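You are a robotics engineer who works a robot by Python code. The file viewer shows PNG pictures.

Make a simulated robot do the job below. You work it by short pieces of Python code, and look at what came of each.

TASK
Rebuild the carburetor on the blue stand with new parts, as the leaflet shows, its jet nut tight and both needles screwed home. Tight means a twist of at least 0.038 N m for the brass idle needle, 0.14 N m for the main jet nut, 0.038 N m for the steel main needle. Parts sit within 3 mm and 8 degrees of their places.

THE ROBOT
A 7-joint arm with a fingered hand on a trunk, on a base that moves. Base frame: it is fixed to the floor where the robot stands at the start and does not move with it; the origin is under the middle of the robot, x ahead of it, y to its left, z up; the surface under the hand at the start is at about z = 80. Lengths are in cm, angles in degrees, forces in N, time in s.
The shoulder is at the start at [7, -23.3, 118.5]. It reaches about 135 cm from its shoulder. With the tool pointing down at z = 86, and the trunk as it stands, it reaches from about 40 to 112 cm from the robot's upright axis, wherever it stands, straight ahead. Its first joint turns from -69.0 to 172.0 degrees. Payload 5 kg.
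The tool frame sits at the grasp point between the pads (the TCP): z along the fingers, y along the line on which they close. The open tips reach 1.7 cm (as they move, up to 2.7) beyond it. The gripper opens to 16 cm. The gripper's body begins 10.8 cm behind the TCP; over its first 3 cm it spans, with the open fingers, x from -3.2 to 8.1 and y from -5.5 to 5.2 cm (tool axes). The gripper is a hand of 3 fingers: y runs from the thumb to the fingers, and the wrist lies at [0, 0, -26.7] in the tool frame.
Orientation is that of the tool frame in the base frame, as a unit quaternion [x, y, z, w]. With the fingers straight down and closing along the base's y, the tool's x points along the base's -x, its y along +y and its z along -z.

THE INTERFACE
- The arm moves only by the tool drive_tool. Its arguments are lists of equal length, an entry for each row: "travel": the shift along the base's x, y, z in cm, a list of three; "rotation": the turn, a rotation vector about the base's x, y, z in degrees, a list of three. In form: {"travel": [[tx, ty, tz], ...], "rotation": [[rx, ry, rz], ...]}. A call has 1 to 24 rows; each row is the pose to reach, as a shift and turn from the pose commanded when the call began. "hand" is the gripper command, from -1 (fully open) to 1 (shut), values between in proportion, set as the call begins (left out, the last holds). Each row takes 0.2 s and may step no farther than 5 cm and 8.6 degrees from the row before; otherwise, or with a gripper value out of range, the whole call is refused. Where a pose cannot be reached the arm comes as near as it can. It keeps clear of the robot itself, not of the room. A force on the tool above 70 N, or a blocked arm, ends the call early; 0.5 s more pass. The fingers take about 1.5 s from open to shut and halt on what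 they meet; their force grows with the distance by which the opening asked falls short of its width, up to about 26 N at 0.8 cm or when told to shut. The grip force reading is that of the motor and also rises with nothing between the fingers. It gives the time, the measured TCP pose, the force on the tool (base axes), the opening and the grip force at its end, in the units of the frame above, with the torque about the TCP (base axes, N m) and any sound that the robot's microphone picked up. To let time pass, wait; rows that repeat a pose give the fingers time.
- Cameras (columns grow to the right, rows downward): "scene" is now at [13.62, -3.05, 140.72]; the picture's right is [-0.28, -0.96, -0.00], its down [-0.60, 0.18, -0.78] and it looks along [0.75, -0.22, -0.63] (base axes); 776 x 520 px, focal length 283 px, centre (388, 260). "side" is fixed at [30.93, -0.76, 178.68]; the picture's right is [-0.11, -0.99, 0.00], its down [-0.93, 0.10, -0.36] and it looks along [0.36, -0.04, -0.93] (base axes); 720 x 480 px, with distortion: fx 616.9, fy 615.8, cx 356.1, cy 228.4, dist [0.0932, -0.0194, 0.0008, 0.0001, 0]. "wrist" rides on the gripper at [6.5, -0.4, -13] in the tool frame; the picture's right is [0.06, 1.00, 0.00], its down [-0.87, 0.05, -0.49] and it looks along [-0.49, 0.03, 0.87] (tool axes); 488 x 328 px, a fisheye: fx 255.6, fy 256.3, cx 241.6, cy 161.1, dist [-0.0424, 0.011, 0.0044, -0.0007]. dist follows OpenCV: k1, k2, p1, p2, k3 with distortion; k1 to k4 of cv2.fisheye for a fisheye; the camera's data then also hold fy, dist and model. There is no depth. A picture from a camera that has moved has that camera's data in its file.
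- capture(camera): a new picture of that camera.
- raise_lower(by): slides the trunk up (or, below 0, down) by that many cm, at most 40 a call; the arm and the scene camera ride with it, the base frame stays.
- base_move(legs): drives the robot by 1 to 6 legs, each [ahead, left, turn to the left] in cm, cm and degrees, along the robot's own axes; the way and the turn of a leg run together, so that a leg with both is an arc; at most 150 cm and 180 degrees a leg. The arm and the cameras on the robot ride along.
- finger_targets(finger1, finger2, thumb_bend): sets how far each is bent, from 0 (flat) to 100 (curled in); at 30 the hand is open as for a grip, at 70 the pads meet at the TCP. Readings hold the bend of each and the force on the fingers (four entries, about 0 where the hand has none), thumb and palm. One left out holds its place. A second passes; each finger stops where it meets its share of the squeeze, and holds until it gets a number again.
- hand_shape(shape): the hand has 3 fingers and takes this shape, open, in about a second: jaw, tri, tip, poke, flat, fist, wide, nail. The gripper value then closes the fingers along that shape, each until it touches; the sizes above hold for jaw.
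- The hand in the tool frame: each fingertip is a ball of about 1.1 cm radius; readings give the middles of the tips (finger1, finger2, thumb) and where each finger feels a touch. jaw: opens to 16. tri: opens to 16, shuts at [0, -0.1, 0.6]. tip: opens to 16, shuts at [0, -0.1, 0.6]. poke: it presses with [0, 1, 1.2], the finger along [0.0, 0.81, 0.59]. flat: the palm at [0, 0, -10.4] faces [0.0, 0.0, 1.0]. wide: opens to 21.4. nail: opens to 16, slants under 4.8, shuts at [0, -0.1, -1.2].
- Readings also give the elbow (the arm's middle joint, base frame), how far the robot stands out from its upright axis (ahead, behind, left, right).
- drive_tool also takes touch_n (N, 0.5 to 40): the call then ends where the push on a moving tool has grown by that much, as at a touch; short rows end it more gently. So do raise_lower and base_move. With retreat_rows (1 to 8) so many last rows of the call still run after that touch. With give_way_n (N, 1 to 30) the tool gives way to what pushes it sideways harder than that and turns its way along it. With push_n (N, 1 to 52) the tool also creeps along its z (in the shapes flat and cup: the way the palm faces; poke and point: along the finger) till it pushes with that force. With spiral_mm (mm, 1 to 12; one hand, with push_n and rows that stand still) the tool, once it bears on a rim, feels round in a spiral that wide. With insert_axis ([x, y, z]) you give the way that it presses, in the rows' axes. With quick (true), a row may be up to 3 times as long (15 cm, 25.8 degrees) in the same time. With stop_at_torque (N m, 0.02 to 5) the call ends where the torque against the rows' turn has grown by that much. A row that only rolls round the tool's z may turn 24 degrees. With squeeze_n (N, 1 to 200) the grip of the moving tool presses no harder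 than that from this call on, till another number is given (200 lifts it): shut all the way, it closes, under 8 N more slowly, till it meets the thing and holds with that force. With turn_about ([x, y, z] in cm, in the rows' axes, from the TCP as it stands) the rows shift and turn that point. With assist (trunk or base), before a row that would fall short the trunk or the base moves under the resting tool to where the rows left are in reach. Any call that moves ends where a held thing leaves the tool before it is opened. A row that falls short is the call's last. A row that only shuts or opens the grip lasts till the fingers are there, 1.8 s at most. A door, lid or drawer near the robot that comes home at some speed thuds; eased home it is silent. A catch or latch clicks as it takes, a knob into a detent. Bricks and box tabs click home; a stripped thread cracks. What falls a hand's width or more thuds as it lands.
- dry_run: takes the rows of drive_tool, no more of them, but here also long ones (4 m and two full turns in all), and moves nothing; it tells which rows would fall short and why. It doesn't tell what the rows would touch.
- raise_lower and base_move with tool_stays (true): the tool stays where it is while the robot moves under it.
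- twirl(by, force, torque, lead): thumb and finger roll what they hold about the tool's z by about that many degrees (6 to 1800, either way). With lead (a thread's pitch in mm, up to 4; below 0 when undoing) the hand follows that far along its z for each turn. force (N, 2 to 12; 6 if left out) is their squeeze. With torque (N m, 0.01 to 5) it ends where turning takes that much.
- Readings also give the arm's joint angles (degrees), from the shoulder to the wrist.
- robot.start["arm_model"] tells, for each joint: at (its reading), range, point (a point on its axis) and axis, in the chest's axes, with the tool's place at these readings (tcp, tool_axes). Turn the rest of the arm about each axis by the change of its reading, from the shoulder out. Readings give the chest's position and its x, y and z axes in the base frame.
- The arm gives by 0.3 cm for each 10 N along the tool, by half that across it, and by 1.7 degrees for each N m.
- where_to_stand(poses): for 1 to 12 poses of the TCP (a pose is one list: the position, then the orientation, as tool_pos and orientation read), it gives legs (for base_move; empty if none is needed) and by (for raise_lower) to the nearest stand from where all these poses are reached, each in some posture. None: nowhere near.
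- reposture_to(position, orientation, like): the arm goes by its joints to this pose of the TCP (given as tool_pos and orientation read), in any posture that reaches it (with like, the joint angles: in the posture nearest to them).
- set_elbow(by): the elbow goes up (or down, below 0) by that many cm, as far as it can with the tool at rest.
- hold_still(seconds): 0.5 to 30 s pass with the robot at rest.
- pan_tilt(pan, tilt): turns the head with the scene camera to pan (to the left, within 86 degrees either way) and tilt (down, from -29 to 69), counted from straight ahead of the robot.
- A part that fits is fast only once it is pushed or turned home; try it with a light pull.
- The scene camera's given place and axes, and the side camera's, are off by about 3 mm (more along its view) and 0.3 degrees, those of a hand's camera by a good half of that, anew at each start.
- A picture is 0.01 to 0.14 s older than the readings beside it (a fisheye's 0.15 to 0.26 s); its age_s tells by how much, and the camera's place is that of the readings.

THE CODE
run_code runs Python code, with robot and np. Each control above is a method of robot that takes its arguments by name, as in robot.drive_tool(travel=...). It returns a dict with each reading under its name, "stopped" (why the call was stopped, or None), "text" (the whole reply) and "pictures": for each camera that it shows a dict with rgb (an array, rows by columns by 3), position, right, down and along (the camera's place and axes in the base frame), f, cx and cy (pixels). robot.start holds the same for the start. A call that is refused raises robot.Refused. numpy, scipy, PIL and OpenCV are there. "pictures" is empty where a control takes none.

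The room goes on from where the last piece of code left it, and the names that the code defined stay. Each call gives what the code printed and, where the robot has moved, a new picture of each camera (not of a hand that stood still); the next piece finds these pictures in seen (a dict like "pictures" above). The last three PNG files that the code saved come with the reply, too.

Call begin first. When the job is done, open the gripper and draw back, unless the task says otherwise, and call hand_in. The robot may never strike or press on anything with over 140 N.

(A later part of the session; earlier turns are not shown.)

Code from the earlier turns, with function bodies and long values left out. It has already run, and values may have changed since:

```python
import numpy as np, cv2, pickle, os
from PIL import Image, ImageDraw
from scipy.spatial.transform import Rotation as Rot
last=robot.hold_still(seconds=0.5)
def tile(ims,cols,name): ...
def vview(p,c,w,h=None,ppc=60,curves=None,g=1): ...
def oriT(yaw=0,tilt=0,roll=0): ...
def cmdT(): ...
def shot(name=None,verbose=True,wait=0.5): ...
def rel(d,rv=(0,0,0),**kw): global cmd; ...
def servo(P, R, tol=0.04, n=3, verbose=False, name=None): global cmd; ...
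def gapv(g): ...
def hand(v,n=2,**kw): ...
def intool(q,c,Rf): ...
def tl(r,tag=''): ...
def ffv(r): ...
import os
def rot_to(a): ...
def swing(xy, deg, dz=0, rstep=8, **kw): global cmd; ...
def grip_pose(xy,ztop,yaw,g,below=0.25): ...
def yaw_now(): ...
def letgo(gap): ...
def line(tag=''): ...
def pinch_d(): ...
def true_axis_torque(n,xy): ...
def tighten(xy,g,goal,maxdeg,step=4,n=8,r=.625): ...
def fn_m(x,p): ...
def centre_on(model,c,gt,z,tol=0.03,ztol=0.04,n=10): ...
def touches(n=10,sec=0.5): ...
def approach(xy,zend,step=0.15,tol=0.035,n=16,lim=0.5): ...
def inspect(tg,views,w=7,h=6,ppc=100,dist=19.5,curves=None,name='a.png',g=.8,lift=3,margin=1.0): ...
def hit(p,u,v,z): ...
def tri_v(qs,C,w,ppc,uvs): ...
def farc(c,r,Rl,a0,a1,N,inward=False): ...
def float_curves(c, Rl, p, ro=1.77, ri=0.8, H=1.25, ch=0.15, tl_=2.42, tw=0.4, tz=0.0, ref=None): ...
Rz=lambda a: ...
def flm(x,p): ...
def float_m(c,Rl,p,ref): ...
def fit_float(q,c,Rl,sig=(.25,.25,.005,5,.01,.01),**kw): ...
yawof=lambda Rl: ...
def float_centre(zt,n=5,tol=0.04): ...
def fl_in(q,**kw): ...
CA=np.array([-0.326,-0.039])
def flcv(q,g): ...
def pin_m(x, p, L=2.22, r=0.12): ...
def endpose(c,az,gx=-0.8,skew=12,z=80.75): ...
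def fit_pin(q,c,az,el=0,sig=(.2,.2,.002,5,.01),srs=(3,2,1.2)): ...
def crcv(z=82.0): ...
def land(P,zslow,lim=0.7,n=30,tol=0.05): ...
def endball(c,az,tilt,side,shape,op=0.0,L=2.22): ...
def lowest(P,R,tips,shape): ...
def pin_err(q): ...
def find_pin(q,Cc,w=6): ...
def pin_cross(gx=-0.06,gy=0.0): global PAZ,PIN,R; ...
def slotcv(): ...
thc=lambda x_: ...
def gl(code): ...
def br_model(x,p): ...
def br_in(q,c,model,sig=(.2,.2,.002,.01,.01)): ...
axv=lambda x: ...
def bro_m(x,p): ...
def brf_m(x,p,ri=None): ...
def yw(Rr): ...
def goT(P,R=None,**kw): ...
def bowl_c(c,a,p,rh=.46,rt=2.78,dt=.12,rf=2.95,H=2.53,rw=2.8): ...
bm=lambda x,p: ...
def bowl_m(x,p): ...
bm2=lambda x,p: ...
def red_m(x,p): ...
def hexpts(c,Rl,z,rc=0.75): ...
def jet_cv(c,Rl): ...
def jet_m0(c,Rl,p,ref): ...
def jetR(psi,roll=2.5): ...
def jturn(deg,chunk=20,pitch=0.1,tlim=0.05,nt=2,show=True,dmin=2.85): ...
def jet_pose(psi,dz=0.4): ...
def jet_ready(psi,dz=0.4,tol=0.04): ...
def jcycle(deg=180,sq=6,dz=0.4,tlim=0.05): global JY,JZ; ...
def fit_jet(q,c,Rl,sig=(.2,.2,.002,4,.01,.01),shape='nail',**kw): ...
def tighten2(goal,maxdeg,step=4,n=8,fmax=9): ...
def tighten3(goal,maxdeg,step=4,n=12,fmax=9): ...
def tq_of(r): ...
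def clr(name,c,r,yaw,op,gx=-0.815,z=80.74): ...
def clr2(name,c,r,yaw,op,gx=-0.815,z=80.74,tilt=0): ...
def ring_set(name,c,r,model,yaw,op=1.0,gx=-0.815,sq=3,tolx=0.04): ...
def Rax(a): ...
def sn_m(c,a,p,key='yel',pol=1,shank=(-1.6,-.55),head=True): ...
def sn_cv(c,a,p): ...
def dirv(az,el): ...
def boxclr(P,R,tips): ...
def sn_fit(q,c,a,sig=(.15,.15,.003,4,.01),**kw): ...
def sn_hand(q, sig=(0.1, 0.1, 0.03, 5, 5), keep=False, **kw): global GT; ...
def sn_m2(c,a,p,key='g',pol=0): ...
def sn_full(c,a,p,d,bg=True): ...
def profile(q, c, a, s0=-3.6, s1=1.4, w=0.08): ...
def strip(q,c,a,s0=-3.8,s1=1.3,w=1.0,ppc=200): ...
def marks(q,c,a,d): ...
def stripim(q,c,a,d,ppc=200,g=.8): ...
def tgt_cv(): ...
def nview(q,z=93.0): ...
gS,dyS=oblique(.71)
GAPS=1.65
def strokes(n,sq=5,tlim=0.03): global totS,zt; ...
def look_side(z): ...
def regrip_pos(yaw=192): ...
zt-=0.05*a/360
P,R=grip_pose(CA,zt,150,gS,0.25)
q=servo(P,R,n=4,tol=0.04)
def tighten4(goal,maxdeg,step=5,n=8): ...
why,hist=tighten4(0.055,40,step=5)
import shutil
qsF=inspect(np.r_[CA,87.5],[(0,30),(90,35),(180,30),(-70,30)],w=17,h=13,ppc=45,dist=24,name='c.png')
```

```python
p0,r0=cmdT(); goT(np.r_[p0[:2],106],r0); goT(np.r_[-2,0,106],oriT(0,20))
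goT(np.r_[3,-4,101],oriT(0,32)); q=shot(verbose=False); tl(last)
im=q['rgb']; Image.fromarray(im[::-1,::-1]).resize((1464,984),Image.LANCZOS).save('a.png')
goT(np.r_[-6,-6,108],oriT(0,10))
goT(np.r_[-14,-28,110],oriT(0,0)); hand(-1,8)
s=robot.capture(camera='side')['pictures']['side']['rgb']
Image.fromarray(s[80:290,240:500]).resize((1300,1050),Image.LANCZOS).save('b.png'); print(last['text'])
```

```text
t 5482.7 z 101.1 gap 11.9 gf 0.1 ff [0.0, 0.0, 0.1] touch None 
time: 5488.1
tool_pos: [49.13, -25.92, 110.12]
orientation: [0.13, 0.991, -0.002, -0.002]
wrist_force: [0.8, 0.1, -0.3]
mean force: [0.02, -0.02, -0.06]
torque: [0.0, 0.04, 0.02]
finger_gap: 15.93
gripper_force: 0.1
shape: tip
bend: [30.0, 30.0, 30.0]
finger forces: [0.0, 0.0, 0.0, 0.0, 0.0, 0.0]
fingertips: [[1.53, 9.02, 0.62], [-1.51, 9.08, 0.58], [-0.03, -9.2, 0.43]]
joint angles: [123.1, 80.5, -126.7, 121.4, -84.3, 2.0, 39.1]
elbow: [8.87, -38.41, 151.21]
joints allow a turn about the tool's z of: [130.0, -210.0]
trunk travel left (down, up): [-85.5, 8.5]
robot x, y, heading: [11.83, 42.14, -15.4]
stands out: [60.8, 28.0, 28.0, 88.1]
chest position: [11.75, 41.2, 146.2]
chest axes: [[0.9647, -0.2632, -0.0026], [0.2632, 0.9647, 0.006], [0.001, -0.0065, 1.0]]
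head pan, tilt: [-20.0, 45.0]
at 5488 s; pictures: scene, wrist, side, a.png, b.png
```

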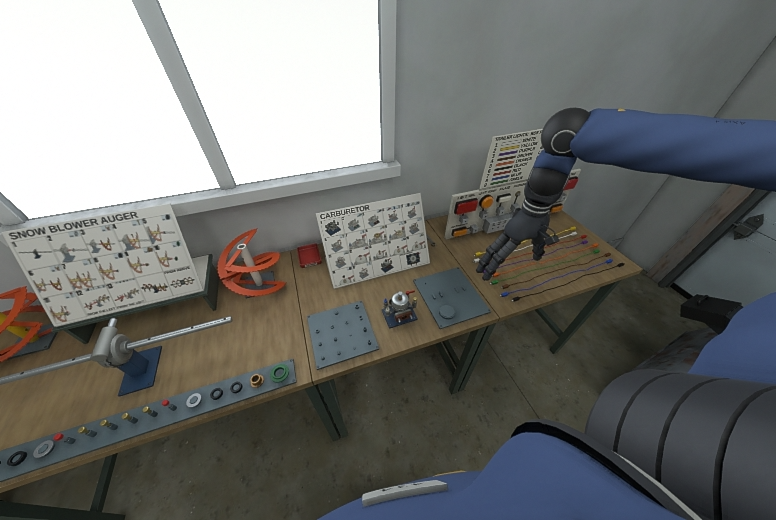

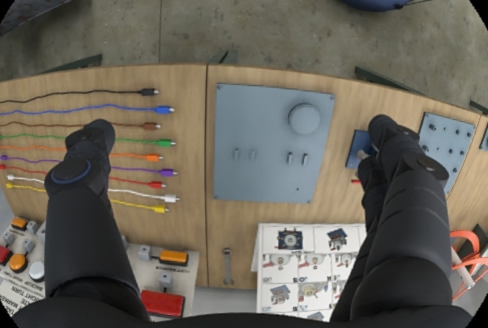

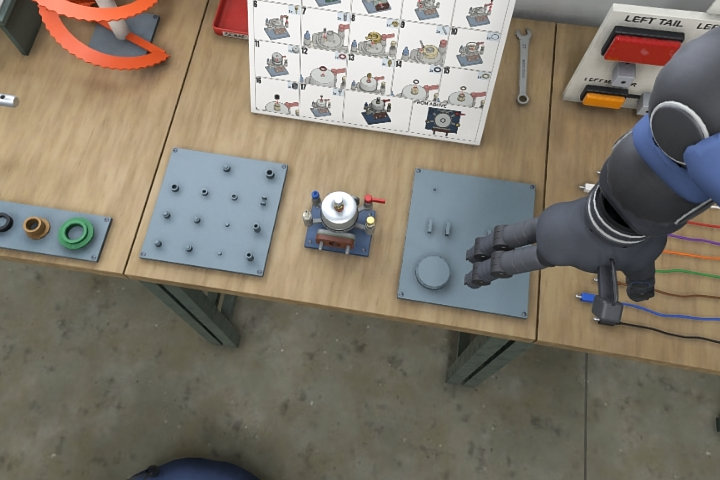

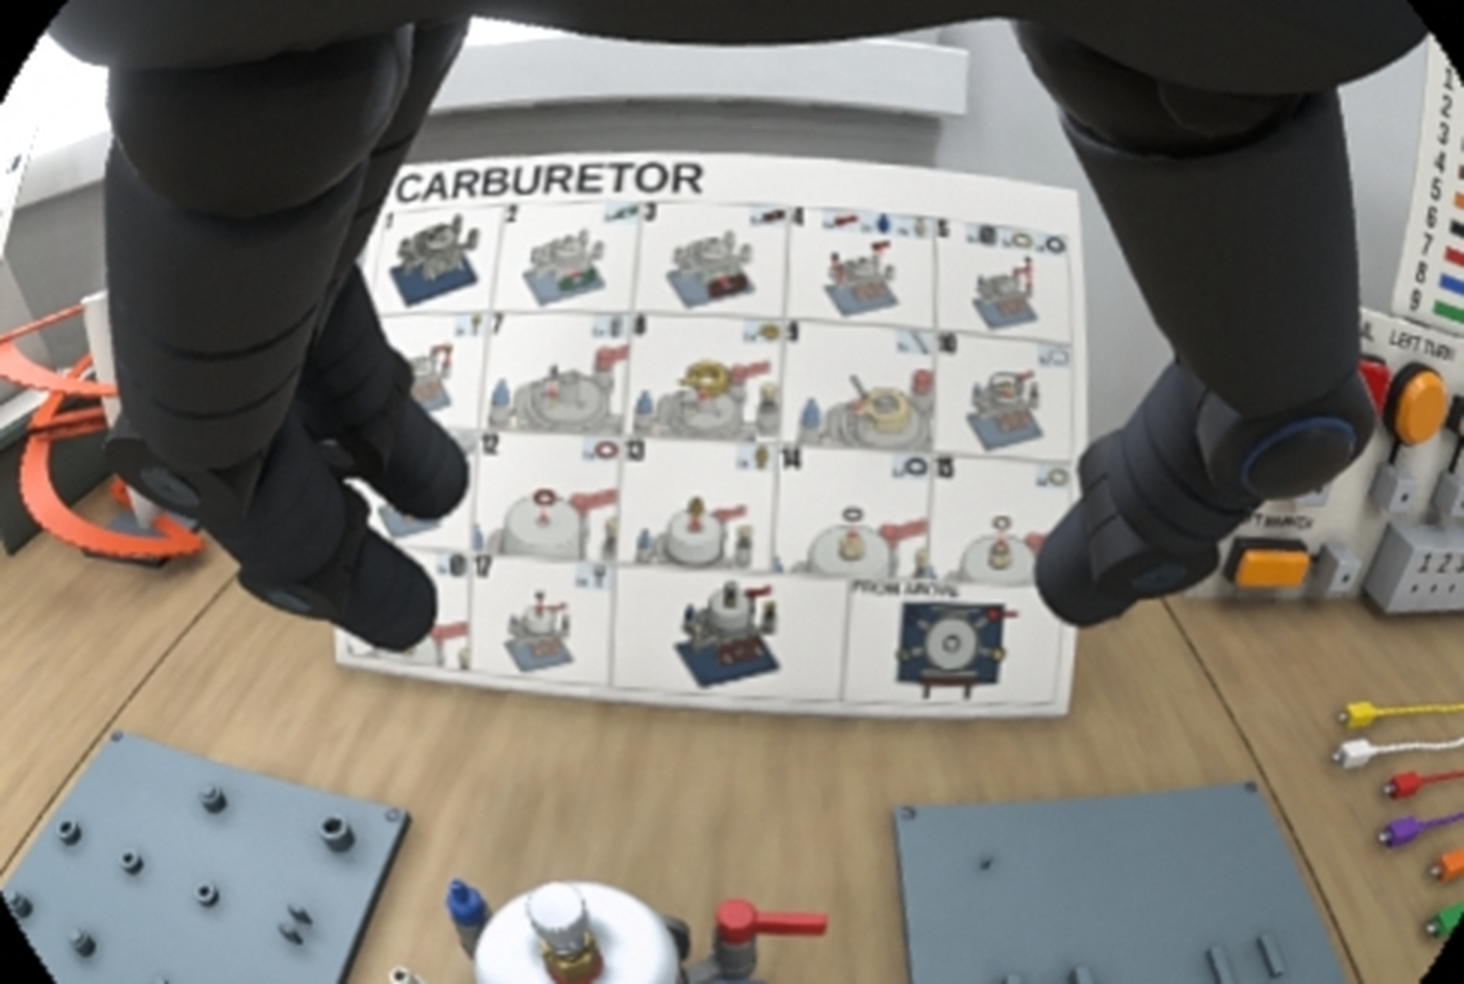

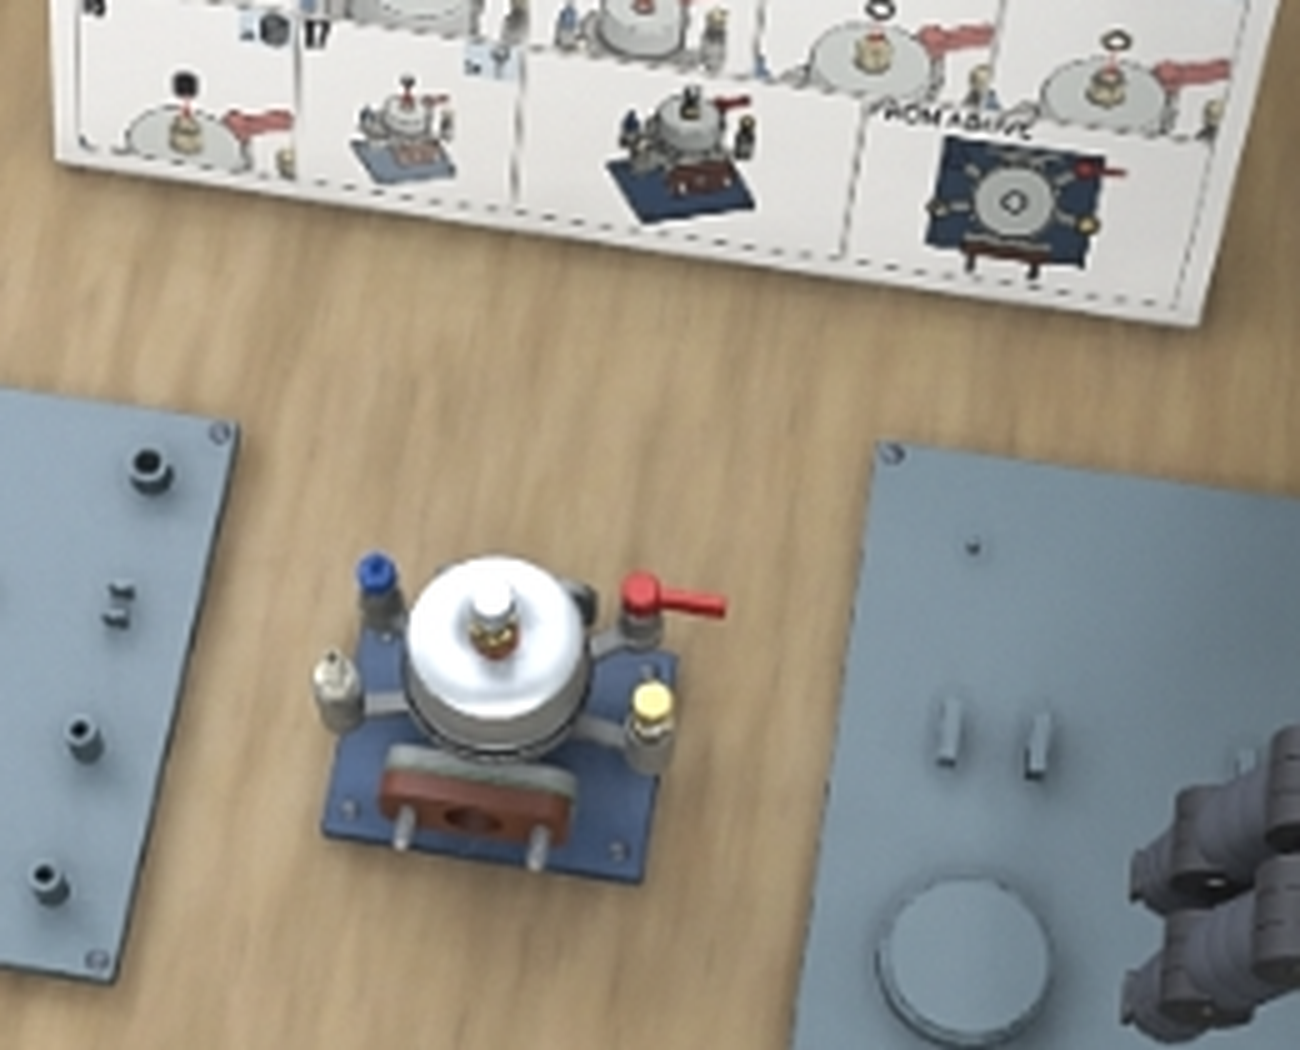

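Request:
hand_in()

```text
Handed in.
```

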